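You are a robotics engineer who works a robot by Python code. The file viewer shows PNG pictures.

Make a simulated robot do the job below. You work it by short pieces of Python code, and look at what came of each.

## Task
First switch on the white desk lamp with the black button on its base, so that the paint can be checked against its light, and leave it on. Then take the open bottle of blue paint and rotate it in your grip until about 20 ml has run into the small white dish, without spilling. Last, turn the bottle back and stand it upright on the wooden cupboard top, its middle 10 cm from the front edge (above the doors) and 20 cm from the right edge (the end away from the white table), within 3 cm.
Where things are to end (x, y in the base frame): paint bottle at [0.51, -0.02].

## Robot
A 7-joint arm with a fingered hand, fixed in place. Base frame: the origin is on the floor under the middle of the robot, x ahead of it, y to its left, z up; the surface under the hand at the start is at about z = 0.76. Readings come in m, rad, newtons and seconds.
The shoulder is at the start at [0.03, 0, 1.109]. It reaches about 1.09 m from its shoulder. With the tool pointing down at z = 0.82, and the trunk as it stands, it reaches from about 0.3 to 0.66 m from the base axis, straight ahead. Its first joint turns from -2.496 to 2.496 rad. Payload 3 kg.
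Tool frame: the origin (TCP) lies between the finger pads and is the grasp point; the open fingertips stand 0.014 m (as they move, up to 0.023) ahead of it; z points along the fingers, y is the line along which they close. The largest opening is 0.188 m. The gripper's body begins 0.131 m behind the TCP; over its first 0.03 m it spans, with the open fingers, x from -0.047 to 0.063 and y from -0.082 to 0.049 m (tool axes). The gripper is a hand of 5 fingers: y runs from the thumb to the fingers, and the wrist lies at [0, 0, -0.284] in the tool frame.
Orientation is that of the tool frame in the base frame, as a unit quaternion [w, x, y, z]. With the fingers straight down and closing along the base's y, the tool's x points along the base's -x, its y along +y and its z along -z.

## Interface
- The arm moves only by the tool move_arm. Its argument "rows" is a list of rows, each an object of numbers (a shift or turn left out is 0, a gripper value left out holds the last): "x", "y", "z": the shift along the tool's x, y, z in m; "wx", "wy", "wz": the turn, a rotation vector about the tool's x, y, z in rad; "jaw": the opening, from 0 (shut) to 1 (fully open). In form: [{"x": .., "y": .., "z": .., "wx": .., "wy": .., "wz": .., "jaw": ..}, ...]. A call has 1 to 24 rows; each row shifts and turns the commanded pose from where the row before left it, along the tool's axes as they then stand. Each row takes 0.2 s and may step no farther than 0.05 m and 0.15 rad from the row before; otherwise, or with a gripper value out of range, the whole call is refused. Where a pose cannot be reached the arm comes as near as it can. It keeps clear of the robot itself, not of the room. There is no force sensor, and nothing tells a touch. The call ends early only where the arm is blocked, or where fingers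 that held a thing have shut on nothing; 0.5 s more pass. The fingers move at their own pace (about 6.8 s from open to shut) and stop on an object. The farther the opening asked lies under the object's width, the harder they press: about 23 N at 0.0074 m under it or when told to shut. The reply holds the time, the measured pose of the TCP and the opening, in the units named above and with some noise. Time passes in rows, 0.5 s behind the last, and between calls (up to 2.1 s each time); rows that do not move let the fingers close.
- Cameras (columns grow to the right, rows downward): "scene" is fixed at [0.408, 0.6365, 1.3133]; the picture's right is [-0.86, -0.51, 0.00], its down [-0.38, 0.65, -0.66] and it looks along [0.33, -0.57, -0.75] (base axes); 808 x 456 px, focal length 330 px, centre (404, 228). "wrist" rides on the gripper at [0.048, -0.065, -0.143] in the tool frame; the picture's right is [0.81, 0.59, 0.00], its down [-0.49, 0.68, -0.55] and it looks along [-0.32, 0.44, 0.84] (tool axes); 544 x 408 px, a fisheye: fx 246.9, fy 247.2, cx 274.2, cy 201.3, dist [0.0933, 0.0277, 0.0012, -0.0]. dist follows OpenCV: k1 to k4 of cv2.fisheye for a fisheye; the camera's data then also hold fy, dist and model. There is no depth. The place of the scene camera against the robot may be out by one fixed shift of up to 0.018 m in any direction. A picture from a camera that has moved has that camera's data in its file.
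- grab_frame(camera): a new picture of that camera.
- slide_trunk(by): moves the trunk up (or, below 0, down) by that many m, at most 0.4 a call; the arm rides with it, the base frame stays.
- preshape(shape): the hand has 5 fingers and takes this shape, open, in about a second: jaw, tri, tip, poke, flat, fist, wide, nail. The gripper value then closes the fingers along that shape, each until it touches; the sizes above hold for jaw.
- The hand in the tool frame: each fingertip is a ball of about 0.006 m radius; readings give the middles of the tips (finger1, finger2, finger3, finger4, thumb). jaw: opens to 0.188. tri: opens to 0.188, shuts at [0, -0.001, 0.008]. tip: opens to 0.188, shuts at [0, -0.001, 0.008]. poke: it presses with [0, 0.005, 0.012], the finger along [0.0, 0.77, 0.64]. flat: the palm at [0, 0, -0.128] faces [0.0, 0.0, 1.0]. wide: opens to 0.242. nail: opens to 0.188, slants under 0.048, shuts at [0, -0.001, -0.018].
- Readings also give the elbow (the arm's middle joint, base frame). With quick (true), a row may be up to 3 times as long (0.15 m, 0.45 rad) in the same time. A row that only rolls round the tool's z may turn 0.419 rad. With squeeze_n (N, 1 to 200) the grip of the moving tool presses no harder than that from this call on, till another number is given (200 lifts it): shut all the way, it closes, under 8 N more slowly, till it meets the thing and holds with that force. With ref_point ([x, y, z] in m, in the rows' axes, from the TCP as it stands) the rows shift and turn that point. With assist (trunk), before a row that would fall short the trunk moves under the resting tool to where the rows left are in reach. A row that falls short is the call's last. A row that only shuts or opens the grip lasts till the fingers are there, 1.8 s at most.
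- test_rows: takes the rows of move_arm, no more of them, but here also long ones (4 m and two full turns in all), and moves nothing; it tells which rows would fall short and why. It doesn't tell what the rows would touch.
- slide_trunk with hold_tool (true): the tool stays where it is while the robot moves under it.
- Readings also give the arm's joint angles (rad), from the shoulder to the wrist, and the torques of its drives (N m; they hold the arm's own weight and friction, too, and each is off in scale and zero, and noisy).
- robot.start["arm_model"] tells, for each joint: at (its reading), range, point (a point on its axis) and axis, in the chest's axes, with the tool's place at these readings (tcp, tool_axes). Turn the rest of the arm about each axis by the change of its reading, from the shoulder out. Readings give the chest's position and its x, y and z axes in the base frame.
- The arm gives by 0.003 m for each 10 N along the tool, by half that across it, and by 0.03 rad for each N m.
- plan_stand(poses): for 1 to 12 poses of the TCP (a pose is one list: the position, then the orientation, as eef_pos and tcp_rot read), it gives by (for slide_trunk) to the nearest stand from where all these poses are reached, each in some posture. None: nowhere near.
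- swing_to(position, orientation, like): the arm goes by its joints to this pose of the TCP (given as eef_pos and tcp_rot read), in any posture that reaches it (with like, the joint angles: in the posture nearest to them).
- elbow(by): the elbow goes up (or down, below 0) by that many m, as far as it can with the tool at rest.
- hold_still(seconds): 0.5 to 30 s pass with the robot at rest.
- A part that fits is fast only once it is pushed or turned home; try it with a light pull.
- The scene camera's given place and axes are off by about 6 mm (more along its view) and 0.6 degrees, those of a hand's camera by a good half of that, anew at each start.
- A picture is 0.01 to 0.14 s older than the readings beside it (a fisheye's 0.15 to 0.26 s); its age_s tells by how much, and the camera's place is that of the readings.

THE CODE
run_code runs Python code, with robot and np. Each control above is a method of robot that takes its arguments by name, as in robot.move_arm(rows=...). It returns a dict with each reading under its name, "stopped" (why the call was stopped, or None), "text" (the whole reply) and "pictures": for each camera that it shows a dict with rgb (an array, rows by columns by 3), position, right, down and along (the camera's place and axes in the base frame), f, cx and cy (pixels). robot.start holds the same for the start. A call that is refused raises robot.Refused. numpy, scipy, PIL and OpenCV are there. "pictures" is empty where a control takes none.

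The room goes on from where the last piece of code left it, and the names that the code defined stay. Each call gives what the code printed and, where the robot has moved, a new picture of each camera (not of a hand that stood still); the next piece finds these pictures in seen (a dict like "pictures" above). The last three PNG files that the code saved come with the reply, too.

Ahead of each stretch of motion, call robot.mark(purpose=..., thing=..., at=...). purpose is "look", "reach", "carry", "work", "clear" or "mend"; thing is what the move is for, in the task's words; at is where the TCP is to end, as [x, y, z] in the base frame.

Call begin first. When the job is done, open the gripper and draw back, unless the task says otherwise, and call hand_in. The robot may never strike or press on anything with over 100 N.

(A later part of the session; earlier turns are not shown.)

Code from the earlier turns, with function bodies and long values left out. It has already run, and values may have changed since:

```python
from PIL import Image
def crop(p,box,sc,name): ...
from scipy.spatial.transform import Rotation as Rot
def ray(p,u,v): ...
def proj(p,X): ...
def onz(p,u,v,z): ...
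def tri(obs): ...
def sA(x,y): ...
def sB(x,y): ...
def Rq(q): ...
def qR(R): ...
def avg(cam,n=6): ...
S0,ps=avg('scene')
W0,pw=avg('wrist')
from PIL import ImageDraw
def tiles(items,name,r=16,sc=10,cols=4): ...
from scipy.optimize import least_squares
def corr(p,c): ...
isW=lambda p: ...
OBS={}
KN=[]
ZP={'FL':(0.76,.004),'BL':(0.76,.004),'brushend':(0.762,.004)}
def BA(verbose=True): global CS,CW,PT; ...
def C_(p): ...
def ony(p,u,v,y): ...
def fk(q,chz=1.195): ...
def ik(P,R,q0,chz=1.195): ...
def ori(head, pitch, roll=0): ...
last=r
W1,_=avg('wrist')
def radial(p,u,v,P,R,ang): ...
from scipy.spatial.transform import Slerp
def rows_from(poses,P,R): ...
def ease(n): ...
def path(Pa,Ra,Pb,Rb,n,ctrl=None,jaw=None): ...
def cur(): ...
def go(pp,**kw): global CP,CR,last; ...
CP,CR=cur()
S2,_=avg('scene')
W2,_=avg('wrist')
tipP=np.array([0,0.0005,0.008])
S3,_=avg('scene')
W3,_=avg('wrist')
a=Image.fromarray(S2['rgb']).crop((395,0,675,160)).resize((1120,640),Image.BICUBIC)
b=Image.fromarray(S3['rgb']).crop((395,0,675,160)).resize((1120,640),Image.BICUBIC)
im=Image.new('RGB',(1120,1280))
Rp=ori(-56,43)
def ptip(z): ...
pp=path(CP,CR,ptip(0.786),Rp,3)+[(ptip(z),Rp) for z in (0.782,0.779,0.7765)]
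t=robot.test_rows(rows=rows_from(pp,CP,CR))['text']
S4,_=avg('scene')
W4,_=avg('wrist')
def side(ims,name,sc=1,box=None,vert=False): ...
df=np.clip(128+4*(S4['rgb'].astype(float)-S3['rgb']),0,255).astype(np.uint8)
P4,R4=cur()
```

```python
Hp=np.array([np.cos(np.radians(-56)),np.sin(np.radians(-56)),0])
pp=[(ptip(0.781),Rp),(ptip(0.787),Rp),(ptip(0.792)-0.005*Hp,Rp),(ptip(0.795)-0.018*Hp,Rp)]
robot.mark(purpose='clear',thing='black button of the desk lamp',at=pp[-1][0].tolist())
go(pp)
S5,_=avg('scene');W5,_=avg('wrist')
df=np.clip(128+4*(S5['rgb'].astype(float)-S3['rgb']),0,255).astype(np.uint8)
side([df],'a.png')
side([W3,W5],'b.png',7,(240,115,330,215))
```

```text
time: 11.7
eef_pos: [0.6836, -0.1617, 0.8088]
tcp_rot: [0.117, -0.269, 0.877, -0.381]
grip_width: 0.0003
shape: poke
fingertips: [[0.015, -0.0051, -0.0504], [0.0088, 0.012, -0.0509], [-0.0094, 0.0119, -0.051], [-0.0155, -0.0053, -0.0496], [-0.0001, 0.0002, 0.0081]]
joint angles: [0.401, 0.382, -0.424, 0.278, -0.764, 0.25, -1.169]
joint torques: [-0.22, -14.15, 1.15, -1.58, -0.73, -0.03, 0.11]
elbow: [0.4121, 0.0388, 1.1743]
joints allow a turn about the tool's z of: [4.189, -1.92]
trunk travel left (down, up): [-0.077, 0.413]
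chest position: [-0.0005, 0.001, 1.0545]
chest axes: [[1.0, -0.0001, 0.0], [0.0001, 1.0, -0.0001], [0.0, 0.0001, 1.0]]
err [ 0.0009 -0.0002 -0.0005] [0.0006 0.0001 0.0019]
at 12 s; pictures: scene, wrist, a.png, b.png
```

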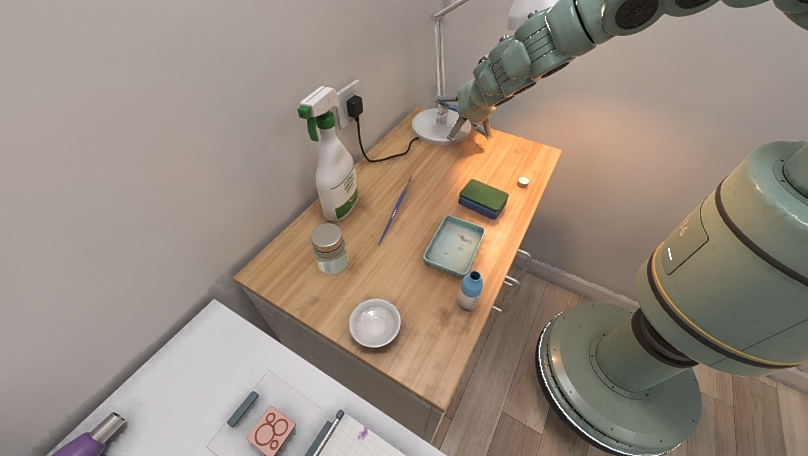

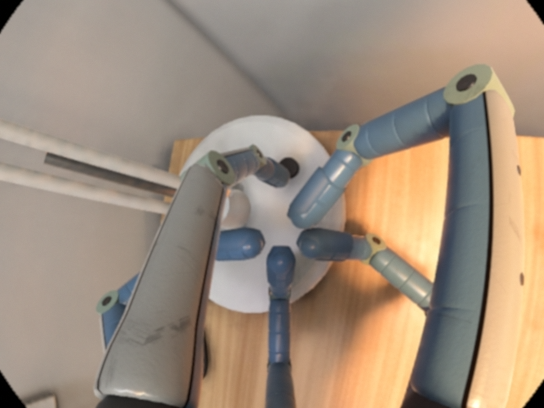

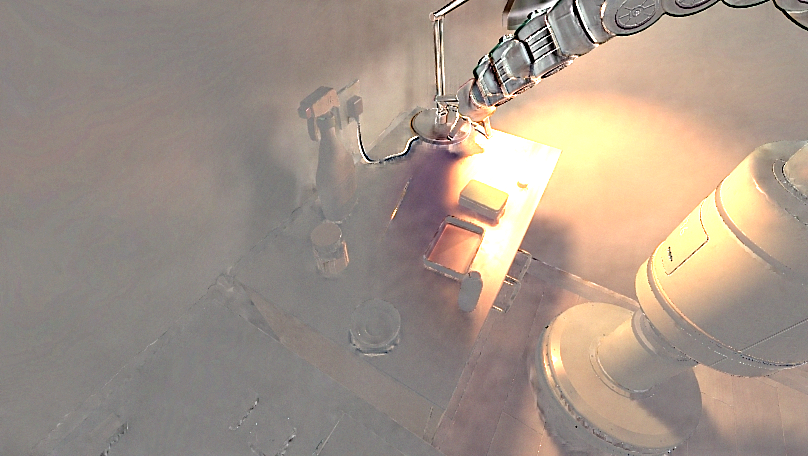

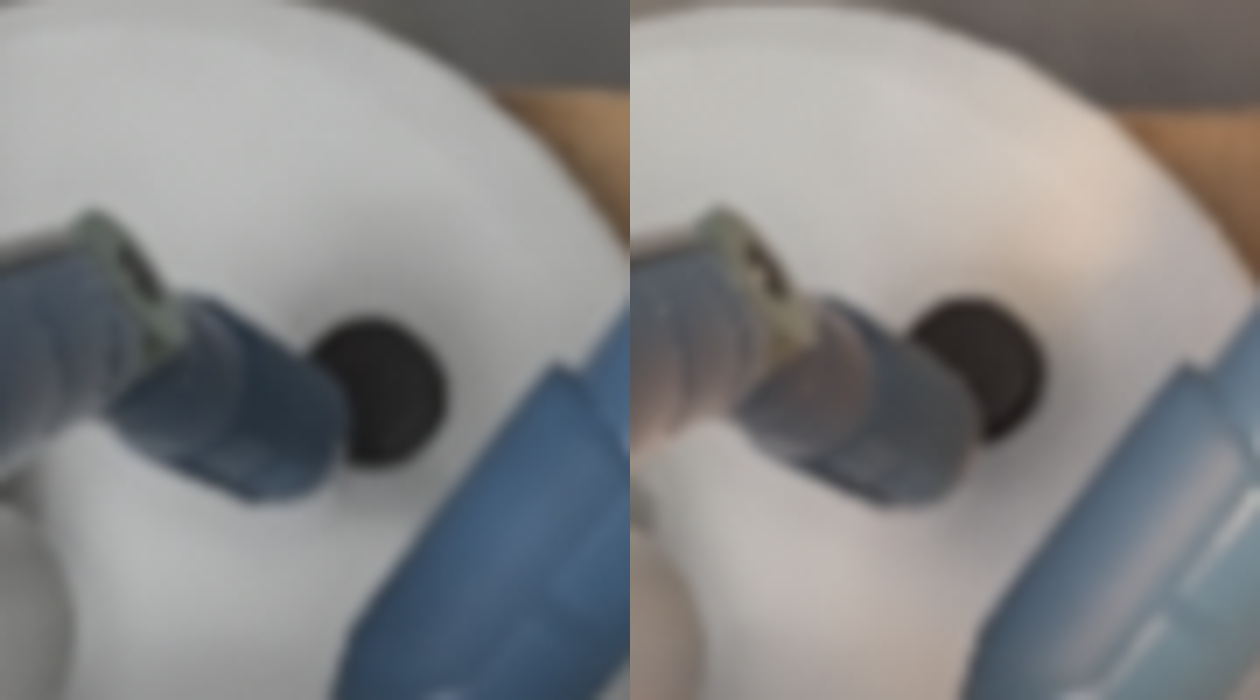

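```python
def overlay(p,curves,box,sc,col=(255,0,0)):
    im=Image.fromarray(p['rgb']).crop(box);im=im.resize((im.width*sc,im.height*sc),Image.BICUBIC);d=ImageDraw.Draw(im);c=C_(p)
    for X in curves:
        uv=(proj(c,X)-box[:2]+.5)*sc
        for a in uv: d.ellipse((a[0]-.8,a[1]-.8,a[0]+.8,a[1]+.8),fill=col)
    return np.array(im)
def circ(c,r,ax=(0,0,1.),n=48):
    ax=np.array(ax,float);e1=np.cross(ax,[1,0.1,0.05]);e1/=np.linalg.norm(e1);e2=np.cross(ax,e1);t=np.linspace(0,2*np.pi,n,endpoint=False)
    return np.array(c)+r*(np.outer(np.cos(t),e1)+np.outer(np.sin(t),e2))
prof=[(0.0178,0.001),(0.0178,0.048),(0.0178,0.07),(0.0105,0.081),(0.0105,0.091)]
def bottle(base,ax=(0,0,1.)): return [circ(np.array(base)+np.array(ax)*z,r,ax) for r,z in prof]
BB=np.array([0.4492,0.3312,0.7625])
side([overlay(S0,bottle(BB),(445,260,500,320),8),overlay(W0,bottle(BB),(322,185,377,245),8),overlay(W1,bottle(BB),(348,258,403,318),8)],'a.png')
A_=22
def hand(head,theta,a=A_): return ori(head,90+a-theta,-72)
print(hand(90,0).T@[0,0,1])
for hd in (60,80,100,120):
    R=hand(hd,0);g=BB+[0,0,0.045]-R@[0,0,0.014]
    print('grasp',hd,robot.plan_stand(poses=[g.tolist()+qR(R)])['text'])
for hd in (50,65,80,95):
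    Hh=np.array([np.cos(np.radians(hd)),np.sin(np.radians(hd)),0]);ps=[]
    for th,zl in ((40,0.875),(60,0.85),(80,0.825),(100,0.82)):
        R=hand(hd,th);t=np.radians(th);b=-Hh*np.sin(t)+np.array([0,0,np.cos(t)])
        g=np.array([0.562,0.45,zl])+0.01*Hh-0.046*b-R@[0,0,0.014]
        print('pour',hd,th,robot.plan_stand(poses=[g.tolist()+qR(R)])['text'])
```

```text
[-0.3563  0.1158 -0.9272]
grasp 60 by: None
grasp 80 by: 0.0
grasp 100 by: 0.0
grasp 120 by: 0.0
pour 50 40 by: 0.1
pour 50 60 by: 0.0
pour 50 80 by: 0.0
pour 50 100 by: 0.0
pour 65 40 by: 0.1
pour 65 60 by: 0.0
pour 65 80 by: 0.0
pour 65 100 by: 0.0
pour 80 40 by: 0.1
pour 80 60 by: 0.0
pour 80 80 by: 0.0
pour 80 100 by: 0.0
pour 95 40 by: None
pour 95 60 by: 0.0
pour 95 80 by: 0.0
pour 95 100 by: 0.0
at 12 s; pictures: scene, wrist, a.png
```

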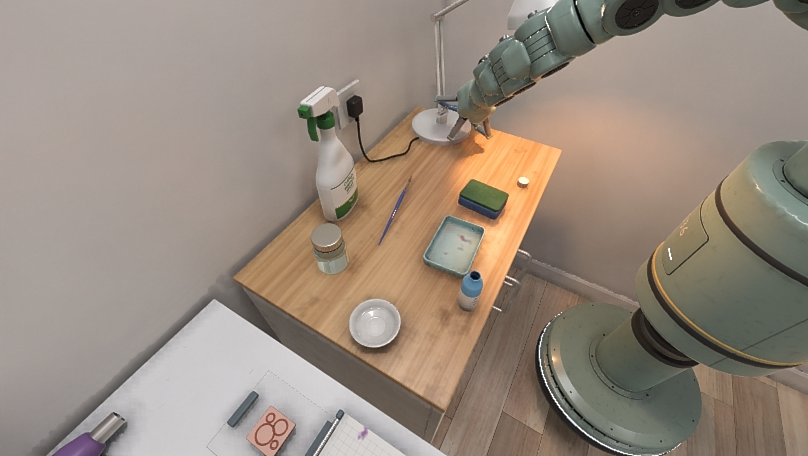

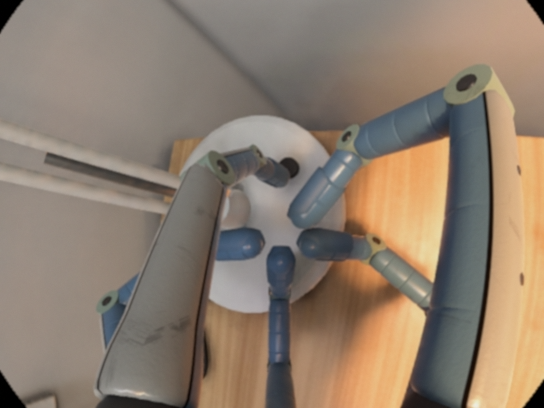

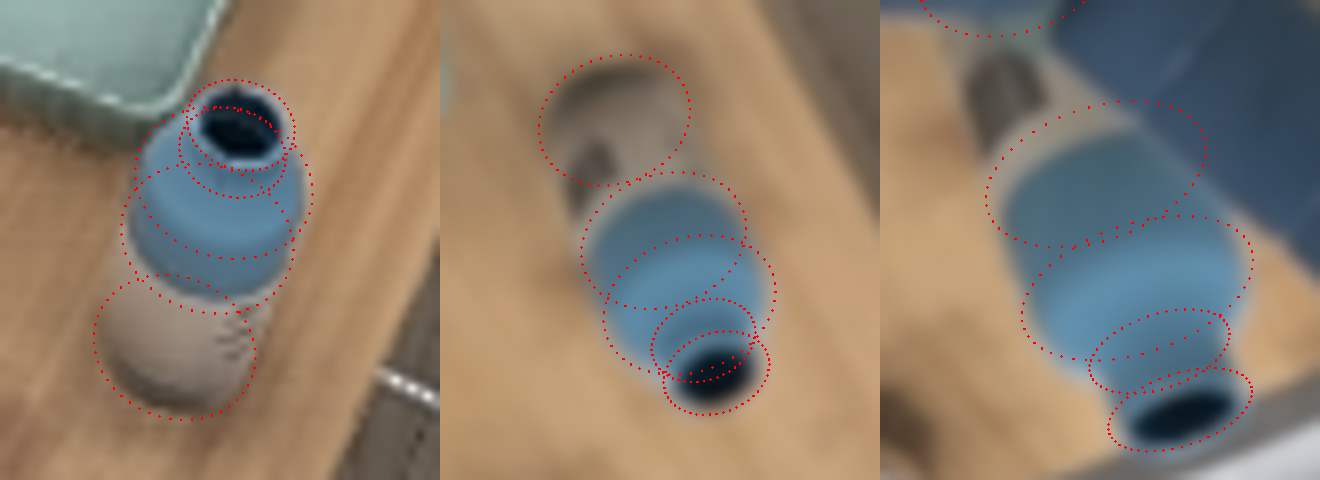

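```python
prof=[(0.0168,0.001),(0.0168,0.051),(0.0168,0.071),(0.0100,0.081),(0.0100,0.091)]
Rg=hand(100,0)
slg=Slerp([0,1],Rot.from_matrix([CR,Rg]));print(Rot.from_matrix(CR.T@Rg).magnitude())
def bez(pts,t):
    pts=[np.array(p,float) for p in pts]
    while len(pts)>1: pts=[(1-t)*a+t*b for a,b in zip(pts[:-1],pts[1:])]
    return pts[0]
def chk(pp):
    rows=rows_from(pp,CP,CR)
    print('n',len(rows),'max turn',max(np.linalg.norm([r['wx'],r['wy'],r['wz']]) for r in rows),'max step',max(np.linalg.norm([r['x'],r['y'],r['z']]) for r in rows))
    if len(pp)>24: rows=rows_from(pp[::-1][::2][::-1],CP,CR)
    t=robot.test_rows(rows=rows)['text'];print(t);return t.startswith('every')
Pw=np.array([0.505,0.125,0.90])
n=13
rs=np.concatenate([[0,0,0,0,0.008,0.028,0.065],0.065+0.052*np.arange(1,7)])
pp=[(bez([CP,[0.60,-0.04,0.807],[0.555,0.03,0.87],Pw],t),slg(a).as_matrix()) for t,a in zip(ease(n),rs)]
if chk(pp):
    robot.mark(purpose='reach',thing='open bottle of blue paint',at=Pw.tolist())
    go(pp)
    if not last['stopped']:
        last=robot.preshape(shape='jaw');print(last['text'])
```

```text
2.2687676268270573
n 13 max turn 0.11797591659500717 max step 0.03348624980091358
every row is in reach
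fingertips at the last pose, as now bent (base frame): [[0.48, 0.155, 0.933], [0.491, 0.168, 0.927], [0.507, 0.164, 0.934], [0.507, 0.15, 0.945], [0.507, 0.12, 0.893]]
time: 14.6
eef_pos: [0.5048, 0.1252, 0.8984]
tcp_rot: [0.161, 0.147, 0.922, -0.319]
grip_width: 0.0003
shape: poke
fingertips: [[0.015, -0.0051, -0.0504], [0.0088, 0.012, -0.0509], [-0.0094, 0.0119, -0.051], [-0.0155, -0.0053, -0.0496], [-0.0001, 0.0002, 0.0081]]
joint angles: [-0.176, 0.3, -0.443, 0.244, -0.115, 0.489, -0.382]
joint torques: [0.54, -13.08, 2.85, -1.85, -1.19, 0.26, 0.09]
elbow: [0.2933, 0.2436, 1.2523]
joints allow a turn about the tool's z of: [3.316, -2.618]
trunk travel left (down, up): [-0.077, 0.413]
chest position: [-0.0005, 0.001, 1.0545]
chest axes: [[1.0, 0.0, 0.0], [0.0, 1.0, 0.0], [0.0, 0.0, 1.0]]
err [-0.0002  0.0002 -0.0016] [-0.0029 -0.005   0.001 ]
time: 15.5
eef_pos: [0.5052, 0.125, 0.8983]
tcp_rot: [0.16, 0.147, 0.923, -0.319]
grip_width: 0.1694
shape: jaw
fingertips: [[0.0916, -0.029, 0.0083], [0.056, 0.0763, 0.0079], [-0.0561, 0.0764, 0.0085], [-0.0912, -0.0288, 0.0076], [0.0, -0.0985, 0.0088]]
joint angles: [-0.176, 0.302, -0.442, 0.244, -0.115, 0.489, -0.386]
joint torques: [-0.33, -12.69, 2.67, -2.66, -1.08, 0.35, 0.04]
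elbow: [0.2935, 0.2464, 1.2502]
trunk travel left (down, up): [-0.077, 0.413]
chest position: [-0.0005, 0.001, 1.0545]
chest axes: [[1.0, 0.0, 0.0], [0.0, 1.0, 0.0], [0.0, 0.0, 1.0]]
at 16 s; pictures: scene, wrist
```

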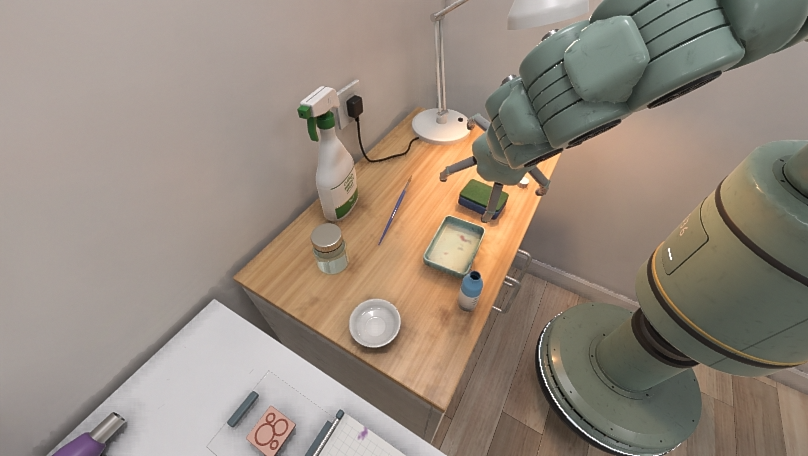

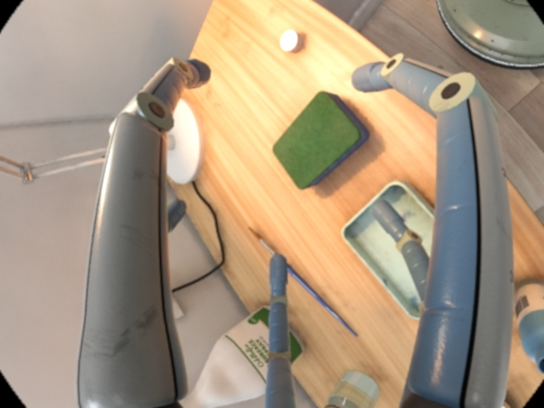

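```python
S6,_=avg('scene')
Pg=BB+[0,0,0.044]-Rg@[0,0,0.014]
Ppre=Pg+[0,0.006,0.066]
n=15
pp=[(bez([CP,[0.48,0.23,0.925],Ppre+[0,0,0.05],Ppre],t),slg(min(1,rs[-1]+(1-rs[-1])*t)).as_matrix(),0.4) for t in ease(n)]
if chk(pp+[(Pg+[0,0.003,0.03],Rg),(Pg,Rg)]):
    robot.mark(purpose='reach',thing='open bottle of blue paint',at=Ppre.tolist())
    go(pp)
    S7,_=avg('scene');W7,_=avg('wrist')
    side([overlay(W7,bottle(BB),(200,110,360,270),6)],'a.png')
```

```text
n 17 max turn 0.12098721323928412 max step 0.036124783736376925
every row is in reach
fingertips at the last pose, as now bent (base frame): [[0.433, 0.424, 0.773], [0.539, 0.378, 0.8], [0.521, 0.269, 0.842], [0.404, 0.249, 0.841], [0.348, 0.346, 0.8]]
time: 19.2
eef_pos: [0.4496, 0.3417, 0.8826]
tcp_rot: [0.164, 0.742, 0.642, -0.098]
grip_width: 0.0751
shape: jaw
fingertips: [[0.0407, -0.013, 0.0079], [0.0257, 0.0353, 0.0067], [-0.0258, 0.035, 0.0075], [-0.0406, -0.0129, 0.0083], [0.0, -0.0437, 0.0085]]
joint angles: [-0.826, 0.398, -0.04, 0.113, -0.26, 0.583, 1.026]
joint torques: [-0.6, -15.4, -1.66, -8.76, -0.6, 1.18, -0.06]
elbow: [0.2926, 0.3178, 1.2427]
joints allow a turn about the tool's z of: [2.094, -4.014]
trunk travel left (down, up): [-0.077, 0.413]
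chest position: [-0.0004, 0.0001, 1.0554]
chest axes: [[1.0, 0.0, 0.0], [0.0, 1.0, 0.0], [0.0, 0.0, 1.0]]
err [ 0.0013 -0.0007 -0.0029] [-0.0003 -0.0019 -0.0043]
at 19 s; pictures: scene, wrist, a.png
```

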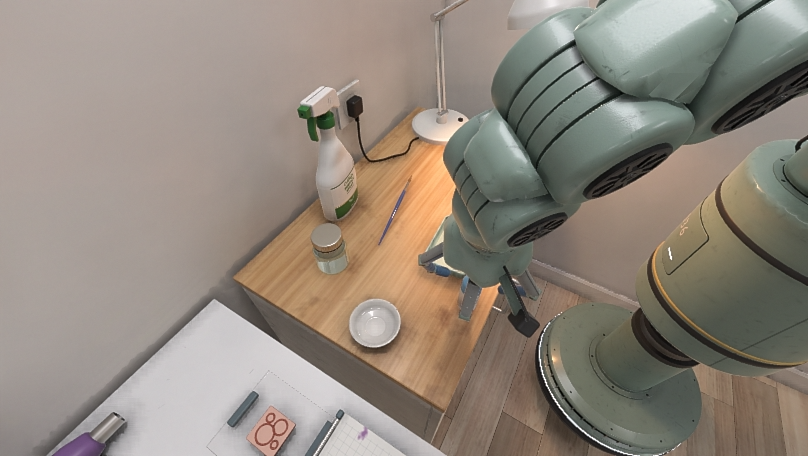

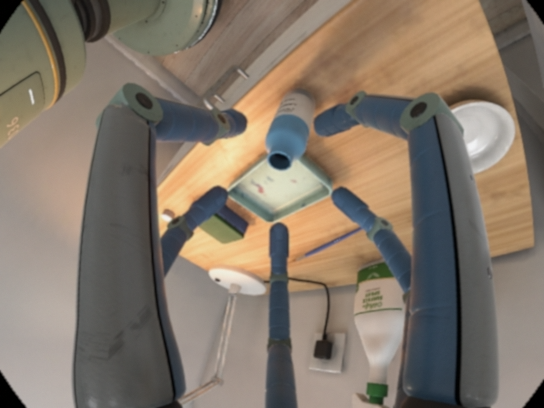

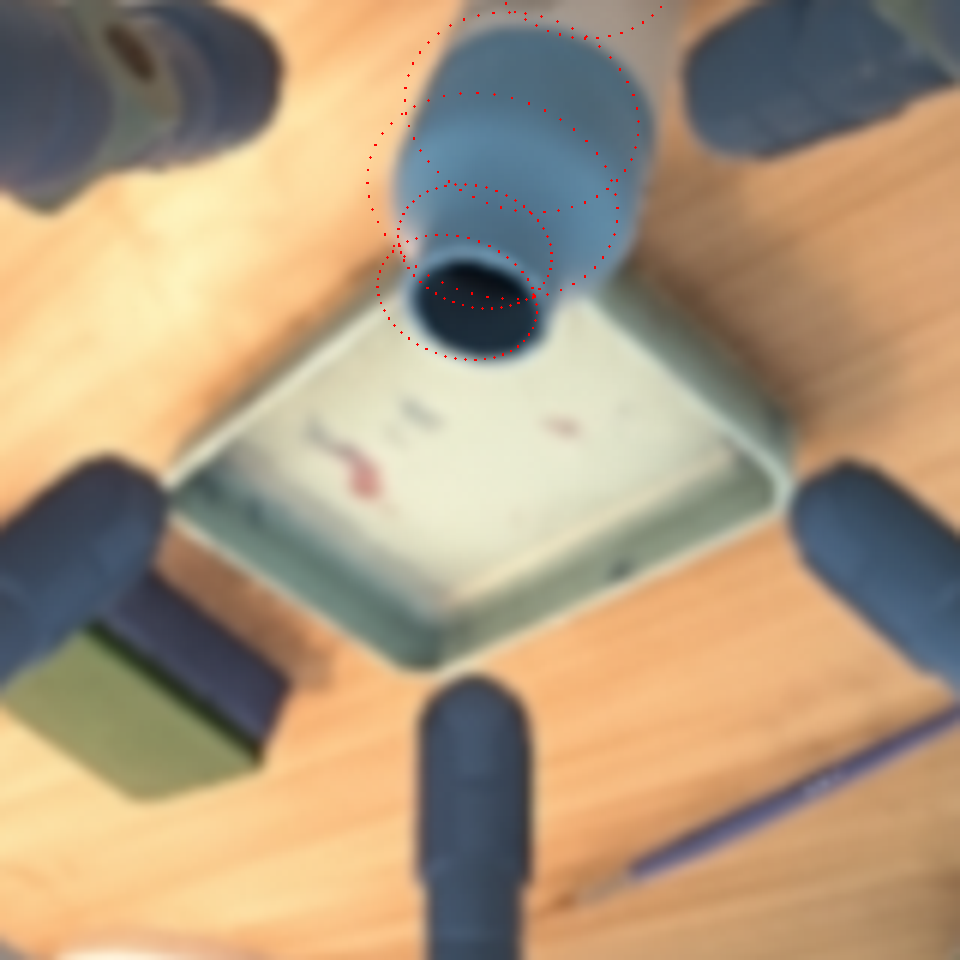

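```python
P7,R7=cur()
f7=lambda x,y:(200+x/6-.5,110+y/6-.5)
OBS['mouth'].append((W7,*f7(478,307),.7));OBS['spot'].append((W7,*f7(562,427),.7));OBS['spot2'].append((W7,*f7(360,468),1))
OBS['button'][-1]=(W2,239.5,83.2,2.0)
ZP['button']=(0.785,0.003)
ang=np.radians([-18,54,126,198,-90]);tips7=np.stack([0.0433*np.cos(ang),0.0433*np.sin(ang),np.full(5,0.008)],1)
for t,uv,sg in zip(tips7,[f7(750,92),f7(848,520),f7(474,735),f7(108,513),f7(215,80)],[3,2,2,2,4]): KN.append((W7,*uv,P7+R7@t,sg))
BA()
BB=PT['mouth']-[0,0,0.091]
side([overlay(W7,bottle(BB)+[circ(P7+R7@t,0.0065,P7+R7@t-W7['position']) for t in tips7],(190,80,370,260),5)],'a.png')
tiles([(W7,*proj(C_(W7),PT[n])) for n in ['cap','dish','brushend','brushtip','BL']],'b.png',r=40,sc=4,cols=3)
```

```text
CS [ 0.0061  0.0109  0.0164 -0.0082  0.0045  0.0009] CW [-0.0033  0.0016  0.0113 -0.0022 -0.0027 -0.0038] cost 17.414289355276946
button [ 0.6945 -0.1689  0.784 ] [0.0026 0.0028 0.0025] [[0.2, 0.0], [-0.5, 0.2], [2.4, 2.1]]
cap [ 0.4606 -0.0267  0.7759] [0.0012 0.0018 0.0027] [[0.0, 0.1], [0.2, 0.1], [-1.0, -0.3]]
mouth [0.4507 0.331  0.8522] [0.0007 0.001  0.0011] [[-0.7, -0.2], [0.6, 0.3], [-0.1, -0.2], [-0.2, -0.1]]
dish [0.5633 0.4513 0.7839] [0.0019 0.0021 0.0031] [[0.1, -0.0], [-0.0, 0.6], [-0.0, -0.7]]
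brushend [0.6557 0.3014 0.7635] [0.0013 0.0013 0.0016] [[0.1, 0.3], [-0.2, -0.0], [-0.2, 0.1]]
brushtip [0.7025 0.0816 0.7676] [0.0018 0.0013 0.002 ] [[-0.0, 0.0], [-0.1, -0.1], [0.1, 0.3]]
FL [0.4091 0.5045 0.7613] [0.0016 0.0019 0.0017] [[0.2, 0.1], [-0.5, 0.3]]
BL [0.8504 0.5039 0.7613] [0.0031 0.0023 0.0017] [[0.0, 0.1], [-0.7, -0.0]]
spot [0.529  0.2511 0.7637] [0.0008 0.0011 0.0016] [[-0.1, -0.1], [0.2, -0.1], [0.0, -0.0]]
spot2 [0.516  0.1986 0.764 ] [0.0008 0.001  0.0015] [[-0.0, 0.0], [0.1, -0.2], [0.5, -0.3], [0.7, 2.1]]
post [ 0.7438 -0.1412  0.8083] [0.0044 0.0035 0.0048] [[-0.1, -1.4], [-0.5, 0.9], [2.1, 0.7]]
[[-0.5, -0.5], [-1.3, -3.5], [-0.0, -0.6], [0.4, -2.6], [0.9, -0.3], [0.0, -2.5], [1.1, 0.6], [-0.9, -2.1], [0.3, 0.4], [0.6, -1.7], [0.1, 0.4], [-1.7, 1.1], [-2.5, -0.3], [-0.3, -2.5], [1.3, 0.1], [1.1, 2.5]]
at 19 s; pictures: a.png, b.png
```

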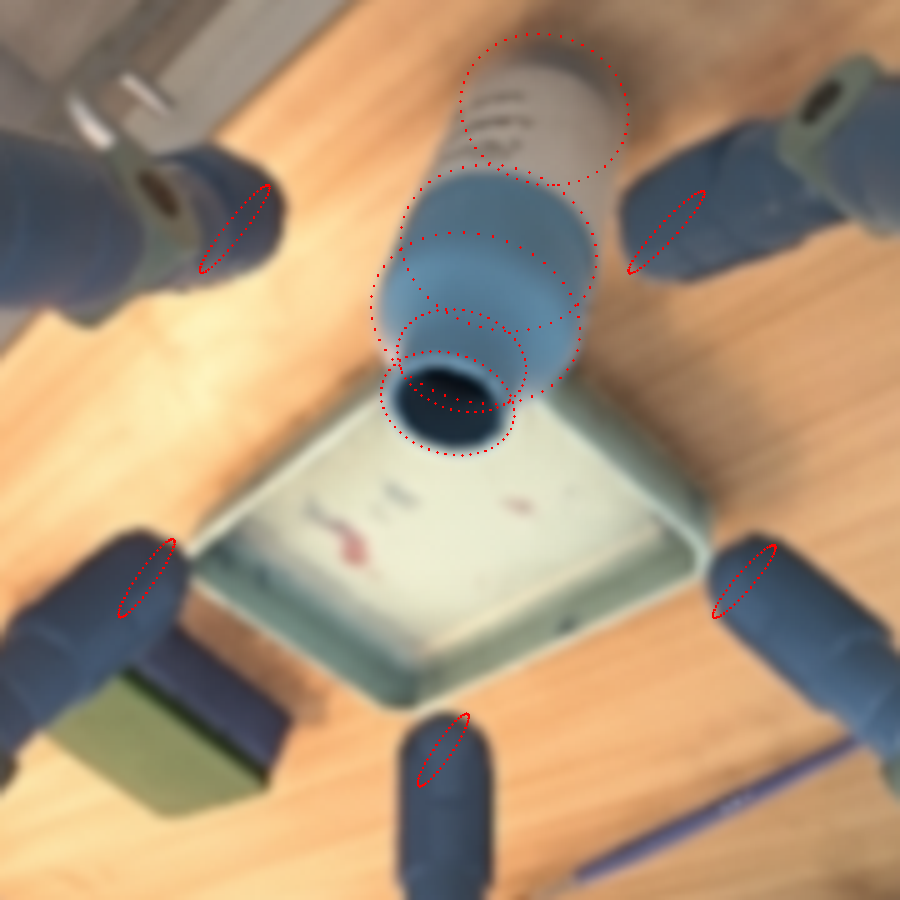

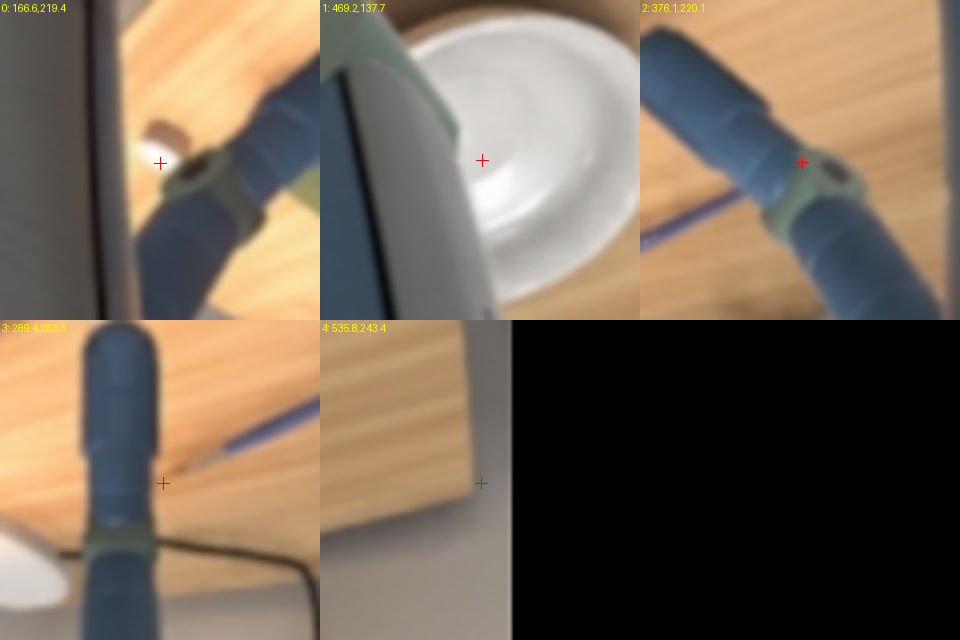

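```python
def circ(c,r,ax=(0,0,1.),n=48):
    ax=np.array(ax,float);ax=ax/np.linalg.norm(ax);e1=np.cross(ax,[1,0.1,0.05]);e1/=np.linalg.norm(e1);e2=np.cross(ax,e1);t=np.linspace(0,2*np.pi,n,endpoint=False)
    return np.array(c)+r*(np.outer(np.cos(t),e1)+np.outer(np.sin(t),e2))
off=P7-CP
Pg=BB+[0,0,0.044]-Rg@[0,0,0.008]-off
pp=path(CP,CR,Pg,Rg,7,ctrl=Pg+[0,0.001,0.035],jaw=0.27)
robot.mark(purpose='reach',thing='open bottle of blue paint',at=Pg.tolist())
go(pp)
S8,_=avg('scene');W8,_=avg('wrist');P8,R8=cur()
def tipc(p):
    P,R=cur();return [circ(P+R@t,0.0065,P+R@t-p['position'],24) for t in last['fingertips']]
side([overlay(W8,bottle(BB)+tipc(W8),(190,100,370,280),5)],'a.png')
print(P8+R8@[0,0,0.008]-BB)
```

```text
time: 21.0
eef_pos: [0.448, 0.334, 0.8142]
tcp_rot: [0.165, 0.742, 0.642, -0.099]
grip_width: 0.0512
shape: jaw
fingertips: [[0.0297, -0.0099, 0.0073], [0.0183, 0.0256, 0.008], [-0.0197, 0.0259, 0.008], [-0.0301, -0.0093, 0.0083], [-0.0004, -0.0323, 0.0076]]
joint angles: [-0.815, 0.419, -0.04, 0.15, -0.264, 0.515, 1.077]
joint torques: [-0.24, -17.27, -1.17, -3.22, -0.41, 0.24, 0.1]
elbow: [0.3036, 0.3231, 1.2106]
joints allow a turn about the tool's z of: [2.094, -4.189]
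trunk travel left (down, up): [-0.077, 0.413]
chest position: [-0.0004, 0.0001, 1.0554]
chest axes: [[1.0, 0.0, 0.0], [0.0, 1.0, 0.0], [0.0, 0.0, 1.0]]
err [-0.0008 -0.0006 -0.0013] [-0.0031 -0.0017 -0.0044]
[-0.0021  0.      0.0456]
at 21 s; pictures: scene, wrist, a.png
```

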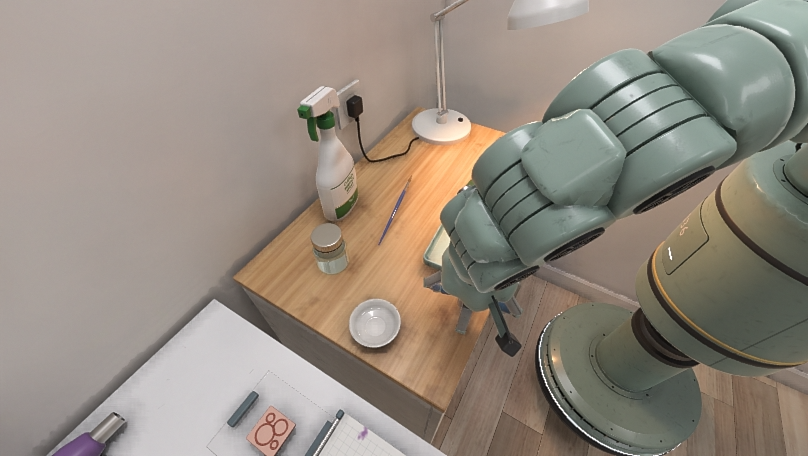

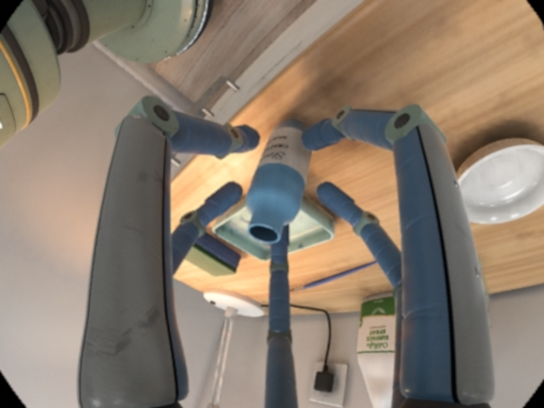

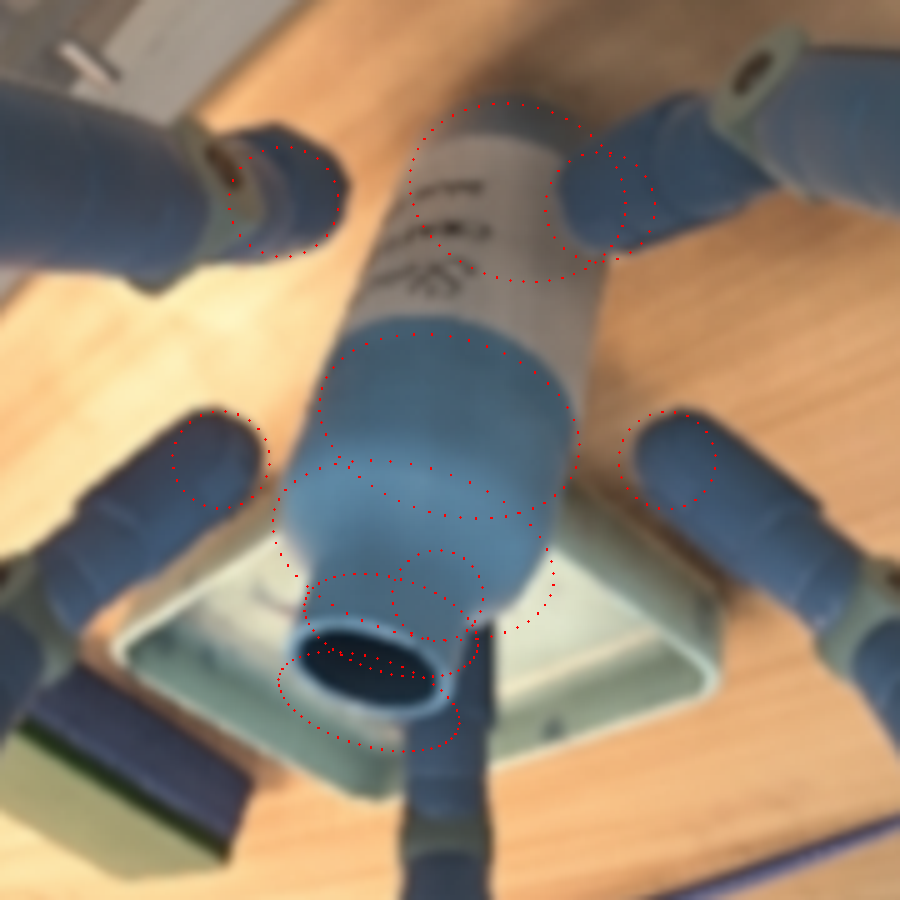

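```python
f8=lambda x,y:(190+x/5-.5,100+y/5-.5)
OBS['mouth'].append((W8,*f8(369,666),.8))
OBS['BL'].append((W7,533.9,246.1,1));OBS['brushtip'].append((W7,289.5,261.3,1.5));OBS['cap'].append((W7,166.5,217.6,1.5))
OBS['button'][-1]=(W2,239.5,83.2,0.7)
def BA(verbose=True,sf=0.002):
    global CS,CW,PT,FW
    names=list(OBS);pics=[W0,W1,W2,W7,W8];ids=[id(p) for p in pics];o0=13+6*len(pics)
    x0=np.concatenate([np.zeros(o0)]+[tri([o[:3] for o in OBS[n]])[0] for n in names])
    def Cx(x,p):
        if not isW(p): return corr(p,x[:6])
        k=ids.index(id(p));q=corr(p,x[6:12]+x[13+6*k:19+6*k]);q['f']=p['f']*(1+x[12]);q['fy']=p['fy']*(1+x[12]);return q
    def res(x):
        cs,cw=x[:6],x[6:12];r=[cs[:3]/0.012,cs[3:]/0.007,cw[:3]/[0.002,0.002,0.005],cw[3:]/0.004,[x[12]/sf]]
        for k in range(len(pics)): r+=[x[13+6*k:16+6*k]/0.0004,x[16+6*k:19+6*k]/0.001]
        cache={}
        def C(p):
            if id(p) not in cache: cache[id(p)]=Cx(x,p)
            return cache[id(p)]
        g=lambda n:x[o0+3*names.index(n):o0+3+3*names.index(n)]
        for n in names:
            X=g(n)
            for p,u,v,sg in OBS[n]: r.append((proj(C(p),X)-[u,v])/sg)
            if n in ZP: r.append([(X[2]-ZP[n][0])/ZP[n][1]])
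        r.append([(g('FL')[2]-g('BL')[2])/0.0005,(g('FL')[2]+0.002-g('brushend')[2])/0.001])
        for p,u,v,X,sg in KN: r.append((proj(C(p),X)-[u,v])/(sg*(2 if isW(p) else 1)))
        return np.concatenate(r)
    o=least_squares(res,x0);x=o.x;CS,CW,FW=x[:6],x[6:12],x[12]
    PT={n:x[o0+3*i:o0+3+3*i] for i,n in enumerate(names)}
    print('CS',CS,'CW',CW,FW,'cost',o.cost)
    if verbose:
        for i,n in enumerate(names): print(n,PT[n],[np.round(proj(Cx(x,p),PT[n])-[u,v],1).tolist() for p,u,v,_ in OBS[n]])
        print([np.round(proj(Cx(x,p),X)-[u,v],1).tolist() for p,u,v,X,_ in KN])
def C_(p):
    q=corr(p,CW if isW(p) else CS)
    if isW(p): q['f']=p['f']*(1+FW);q['fy']=p['fy']*(1+FW)
    return q
BA(sf=0.001);BA(sf=0.02)
print(R8.T@(W8['position']-P8),R7.T@(W7['position']-P7))
prof=[(0.0165,0.001),(0.0165,0.051),(0.0165,0.069),(0.009,0.080),(0.009,0.090)]
BB=PT['mouth']-[0,0,0.090]
side([overlay(W8,bottle(BB)+tipc(W8),(200,100,350,260),5),overlay(W7,bottle(BB),(200,60,350,220),5)],'a.png')
print(P8+R8@[0,0,0.008]-BB)
```

```text
CS [ 0.0065  0.014   0.0131 -0.0041  0.0022  0.0016] CW [-0.0026  0.0027  0.0074 -0.0009 -0.0031 -0.0065] 0.00016084684110741345 cost 31.706609693148277
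button [ 0.6974 -0.1722  0.7843] [[0.0, -0.2], [-0.3, 0.2], [0.3, 0.2]]
cap [ 0.4608 -0.0297  0.7738] [[0.2, 0.2], [0.0, -0.0], [-0.4, 0.2], [0.6, 1.0]]
mouth [0.4497 0.333  0.8522] [[-0.4, 0.1], [0.5, 0.2], [-0.6, -0.8], [-0.2, -1.5], [-0.1, 1.7]]
dish [0.5631 0.4535 0.7844] [[0.1, 0.1], [-0.1, 0.7], [-0.2, -0.6]]
brushend [0.6565 0.3028 0.764 ] [[0.1, 0.3], [-0.1, 0.0], [-0.2, 0.1]]
brushtip [0.7047 0.0811 0.7674] [[-0.1, 0.0], [0.0, -0.2], [0.5, -0.1], [-0.1, 2.2]]
FL [0.4084 0.5067 0.7619] [[0.5, 0.2], [-0.9, 0.7]]
BL [0.8528 0.5052 0.762 ] [[0.0, -0.5], [-1.3, -0.2], [0.6, -1.4]]
spot [0.5292 0.2521 0.7635] [[-0.0, -0.1], [0.1, -0.0], [0.0, -0.0]]
spot2 [0.5161 0.1992 0.7633] [[0.1, 0.2], [0.1, -0.2], [0.4, -0.6], [0.9, 1.7]]
post [ 0.7459 -0.1422  0.8086] [[-0.3, -1.1], [0.8, 1.1], [1.5, 0.2]]
[[-1.3, -0.7], [-5.1, -1.0], [-0.6, -1.2], [-2.7, -3.8], [0.8, -0.4], [-0.9, -4.8], [1.0, 1.0], [0.7, -4.0], [-0.1, 0.6], [2.8, 0.6], [0.1, 0.2], [-4.0, 2.7], [-4.9, -0.4], [-1.4, -3.4], [1.6, -0.3], [1.1, 3.8]]
CS [ 0.0064  0.0139  0.0137 -0.0038  0.0024  0.0019] CW [-0.0024  0.0029  0.0057 -0.0007 -0.0035 -0.0064] 0.005238016308535985 cost 31.288215902491174
button [ 0.6972 -0.1718  0.7846] [[0.0, -0.1], [-0.5, 0.1], [0.4, 0.3]]
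cap [ 0.4608 -0.0297  0.7739] [[0.2, 0.2], [-0.0, -0.1], [-0.2, 0.4], [0.5, 1.0]]
mouth [0.4498 0.333  0.8525] [[-0.4, 0.1], [0.6, 0.3], [-0.6, -0.8], [-0.2, -1.4], [-0.1, 1.6]]
dish [0.5633 0.4531 0.7844] [[0.1, 0.1], [-0.1, 0.7], [-0.3, -0.6]]
brushend [0.6564 0.3026 0.7641] [[0.1, 0.3], [-0.1, 0.0], [-0.3, 0.1]]
brushtip [0.7044 0.0813 0.7678] [[-0.1, 0.0], [-0.0, -0.2], [0.5, -0.1], [-0.1, 2.3]]
FL [0.4088 0.5063 0.762 ] [[0.5, 0.1], [-0.7, 0.7]]
BL [0.8528 0.5046 0.762 ] [[0.1, -0.6], [-1.4, -0.0], [0.7, -1.4]]
spot [0.5293 0.2521 0.7638] [[-0.1, -0.1], [0.1, -0.1], [0.0, -0.0]]
spot2 [0.5161 0.1992 0.7636] [[0.1, 0.2], [0.1, -0.2], [0.4, -0.6], [0.9, 1.7]]
post [ 0.7455 -0.1419  0.809 ] [[-0.3, -1.1], [0.6, 1.0], [1.6, 0.3]]
[[-1.2, -0.8], [-6.0, -0.3], [-0.5, -1.2], [-3.2, -4.1], [0.8, -0.4], [-0.9, -5.2], [1.0, 0.9], [1.2, -4.2], [-0.1, 0.6], [3.4, 1.5], [0.1, 0.2], [-4.3, 2.7], [-5.2, -0.8], [-1.5, -3.9], [1.8, -0.7], [1.3, 3.9]]
[ 0.0489 -0.0654 -0.1411] [ 0.0491 -0.0661 -0.1432]
[-0.0013 -0.002   0.0443]
at 21 s; pictures: a.png
```

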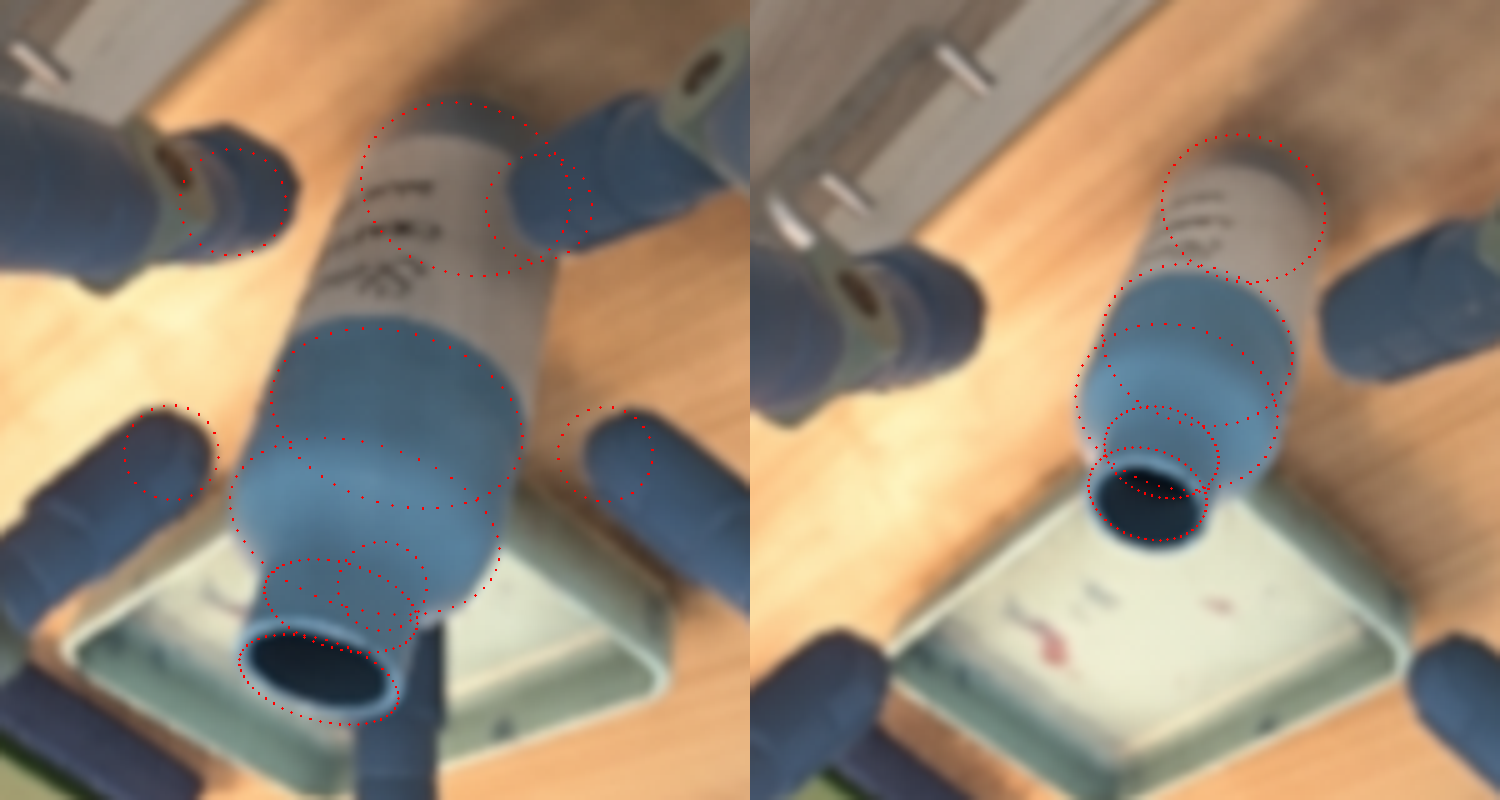

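```python
robot.mark(purpose='reach',thing='open bottle of blue paint',at=CP.tolist())
go([(CP,CR,0.0)],squeeze_n=12)
W9,_=avg('wrist');P9,R9=cur()
side([overlay(W9,bottle(BB)+tipc(W9),(200,100,350,260),5)],'a.png')
```

```text
time: 22.7
eef_pos: [0.4479, 0.3344, 0.8142]
tcp_rot: [0.164, 0.742, 0.643, -0.097]
grip_width: 0.0296
shape: jaw
fingertips: [[0.0199, -0.0055, 0.007], [0.0107, 0.0153, 0.0069], [-0.0123, 0.0168, 0.0088], [-0.02, -0.0061, 0.0082], [0.0005, -0.0213, 0.0065]]
joint angles: [-0.815, 0.419, -0.04, 0.152, -0.264, 0.513, 1.077]
joint torques: [-0.16, -16.27, -1.1, -3.09, -0.56, 0.33, 0.09]
elbow: [0.3036, 0.3231, 1.2106]
joints allow a turn about the tool's z of: [2.094, -4.189]
trunk travel left (down, up): [-0.077, 0.413]
chest position: [-0.0004, 0.0001, 1.0554]
chest axes: [[1.0, 0.0, 0.0], [0.0, 1.0, 0.0], [0.0, 0.0, 1.0]]
err [-0.0009 -0.0002 -0.0013] [ 0.0012 -0.003  -0.0025]
at 23 s; pictures: scene, wrist, a.png
```

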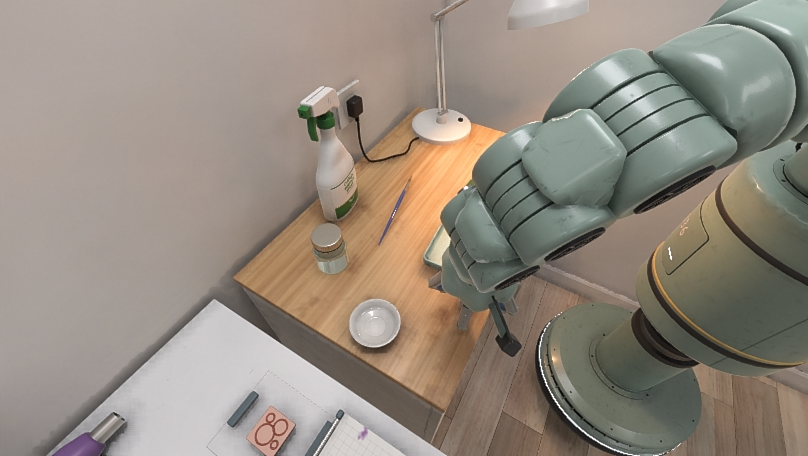

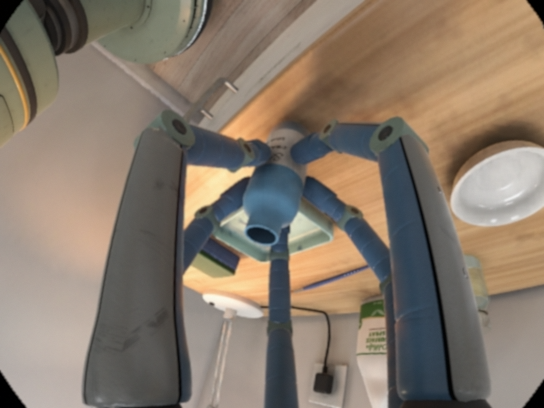

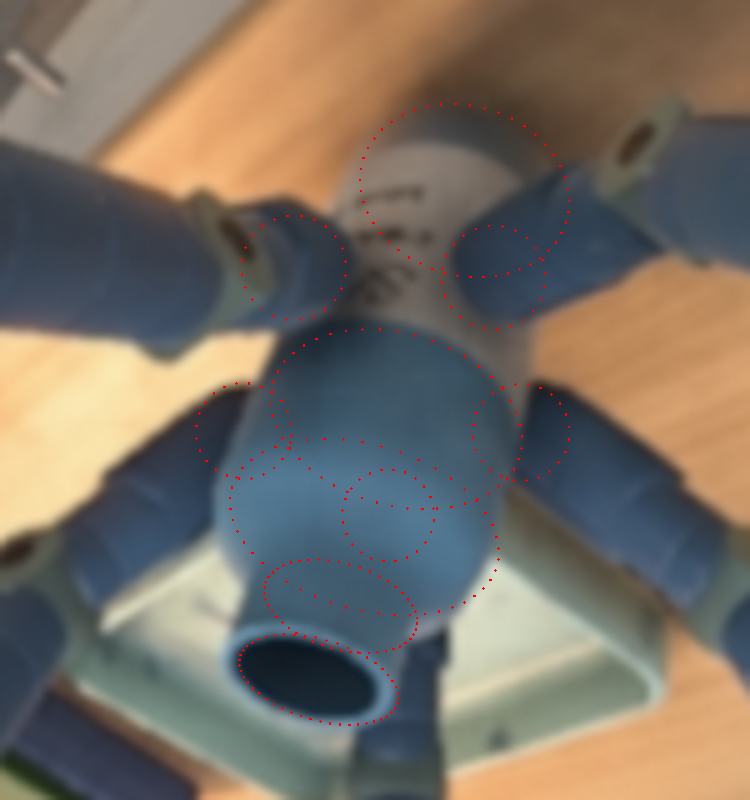

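```python
def enh(p,box,sc,lo=110,hi=235):
    a=np.clip((p['rgb'].astype(float)-lo)/(hi-lo)*255,0,255).astype(np.uint8);q=dict(p);q['rgb']=a;return q
crop(enh(W9,None,0,70,220),(440,130,544,234),9,'a.png')
crop(enh(W7,None,0,70,230),(430,90,525,185),9,'b.png')
crop(enh(S0,None,0,120,230),(340,288,410,358),14,'c.png')
```

```text
at 23 s; pictures: a.png, b.png, c.png
```

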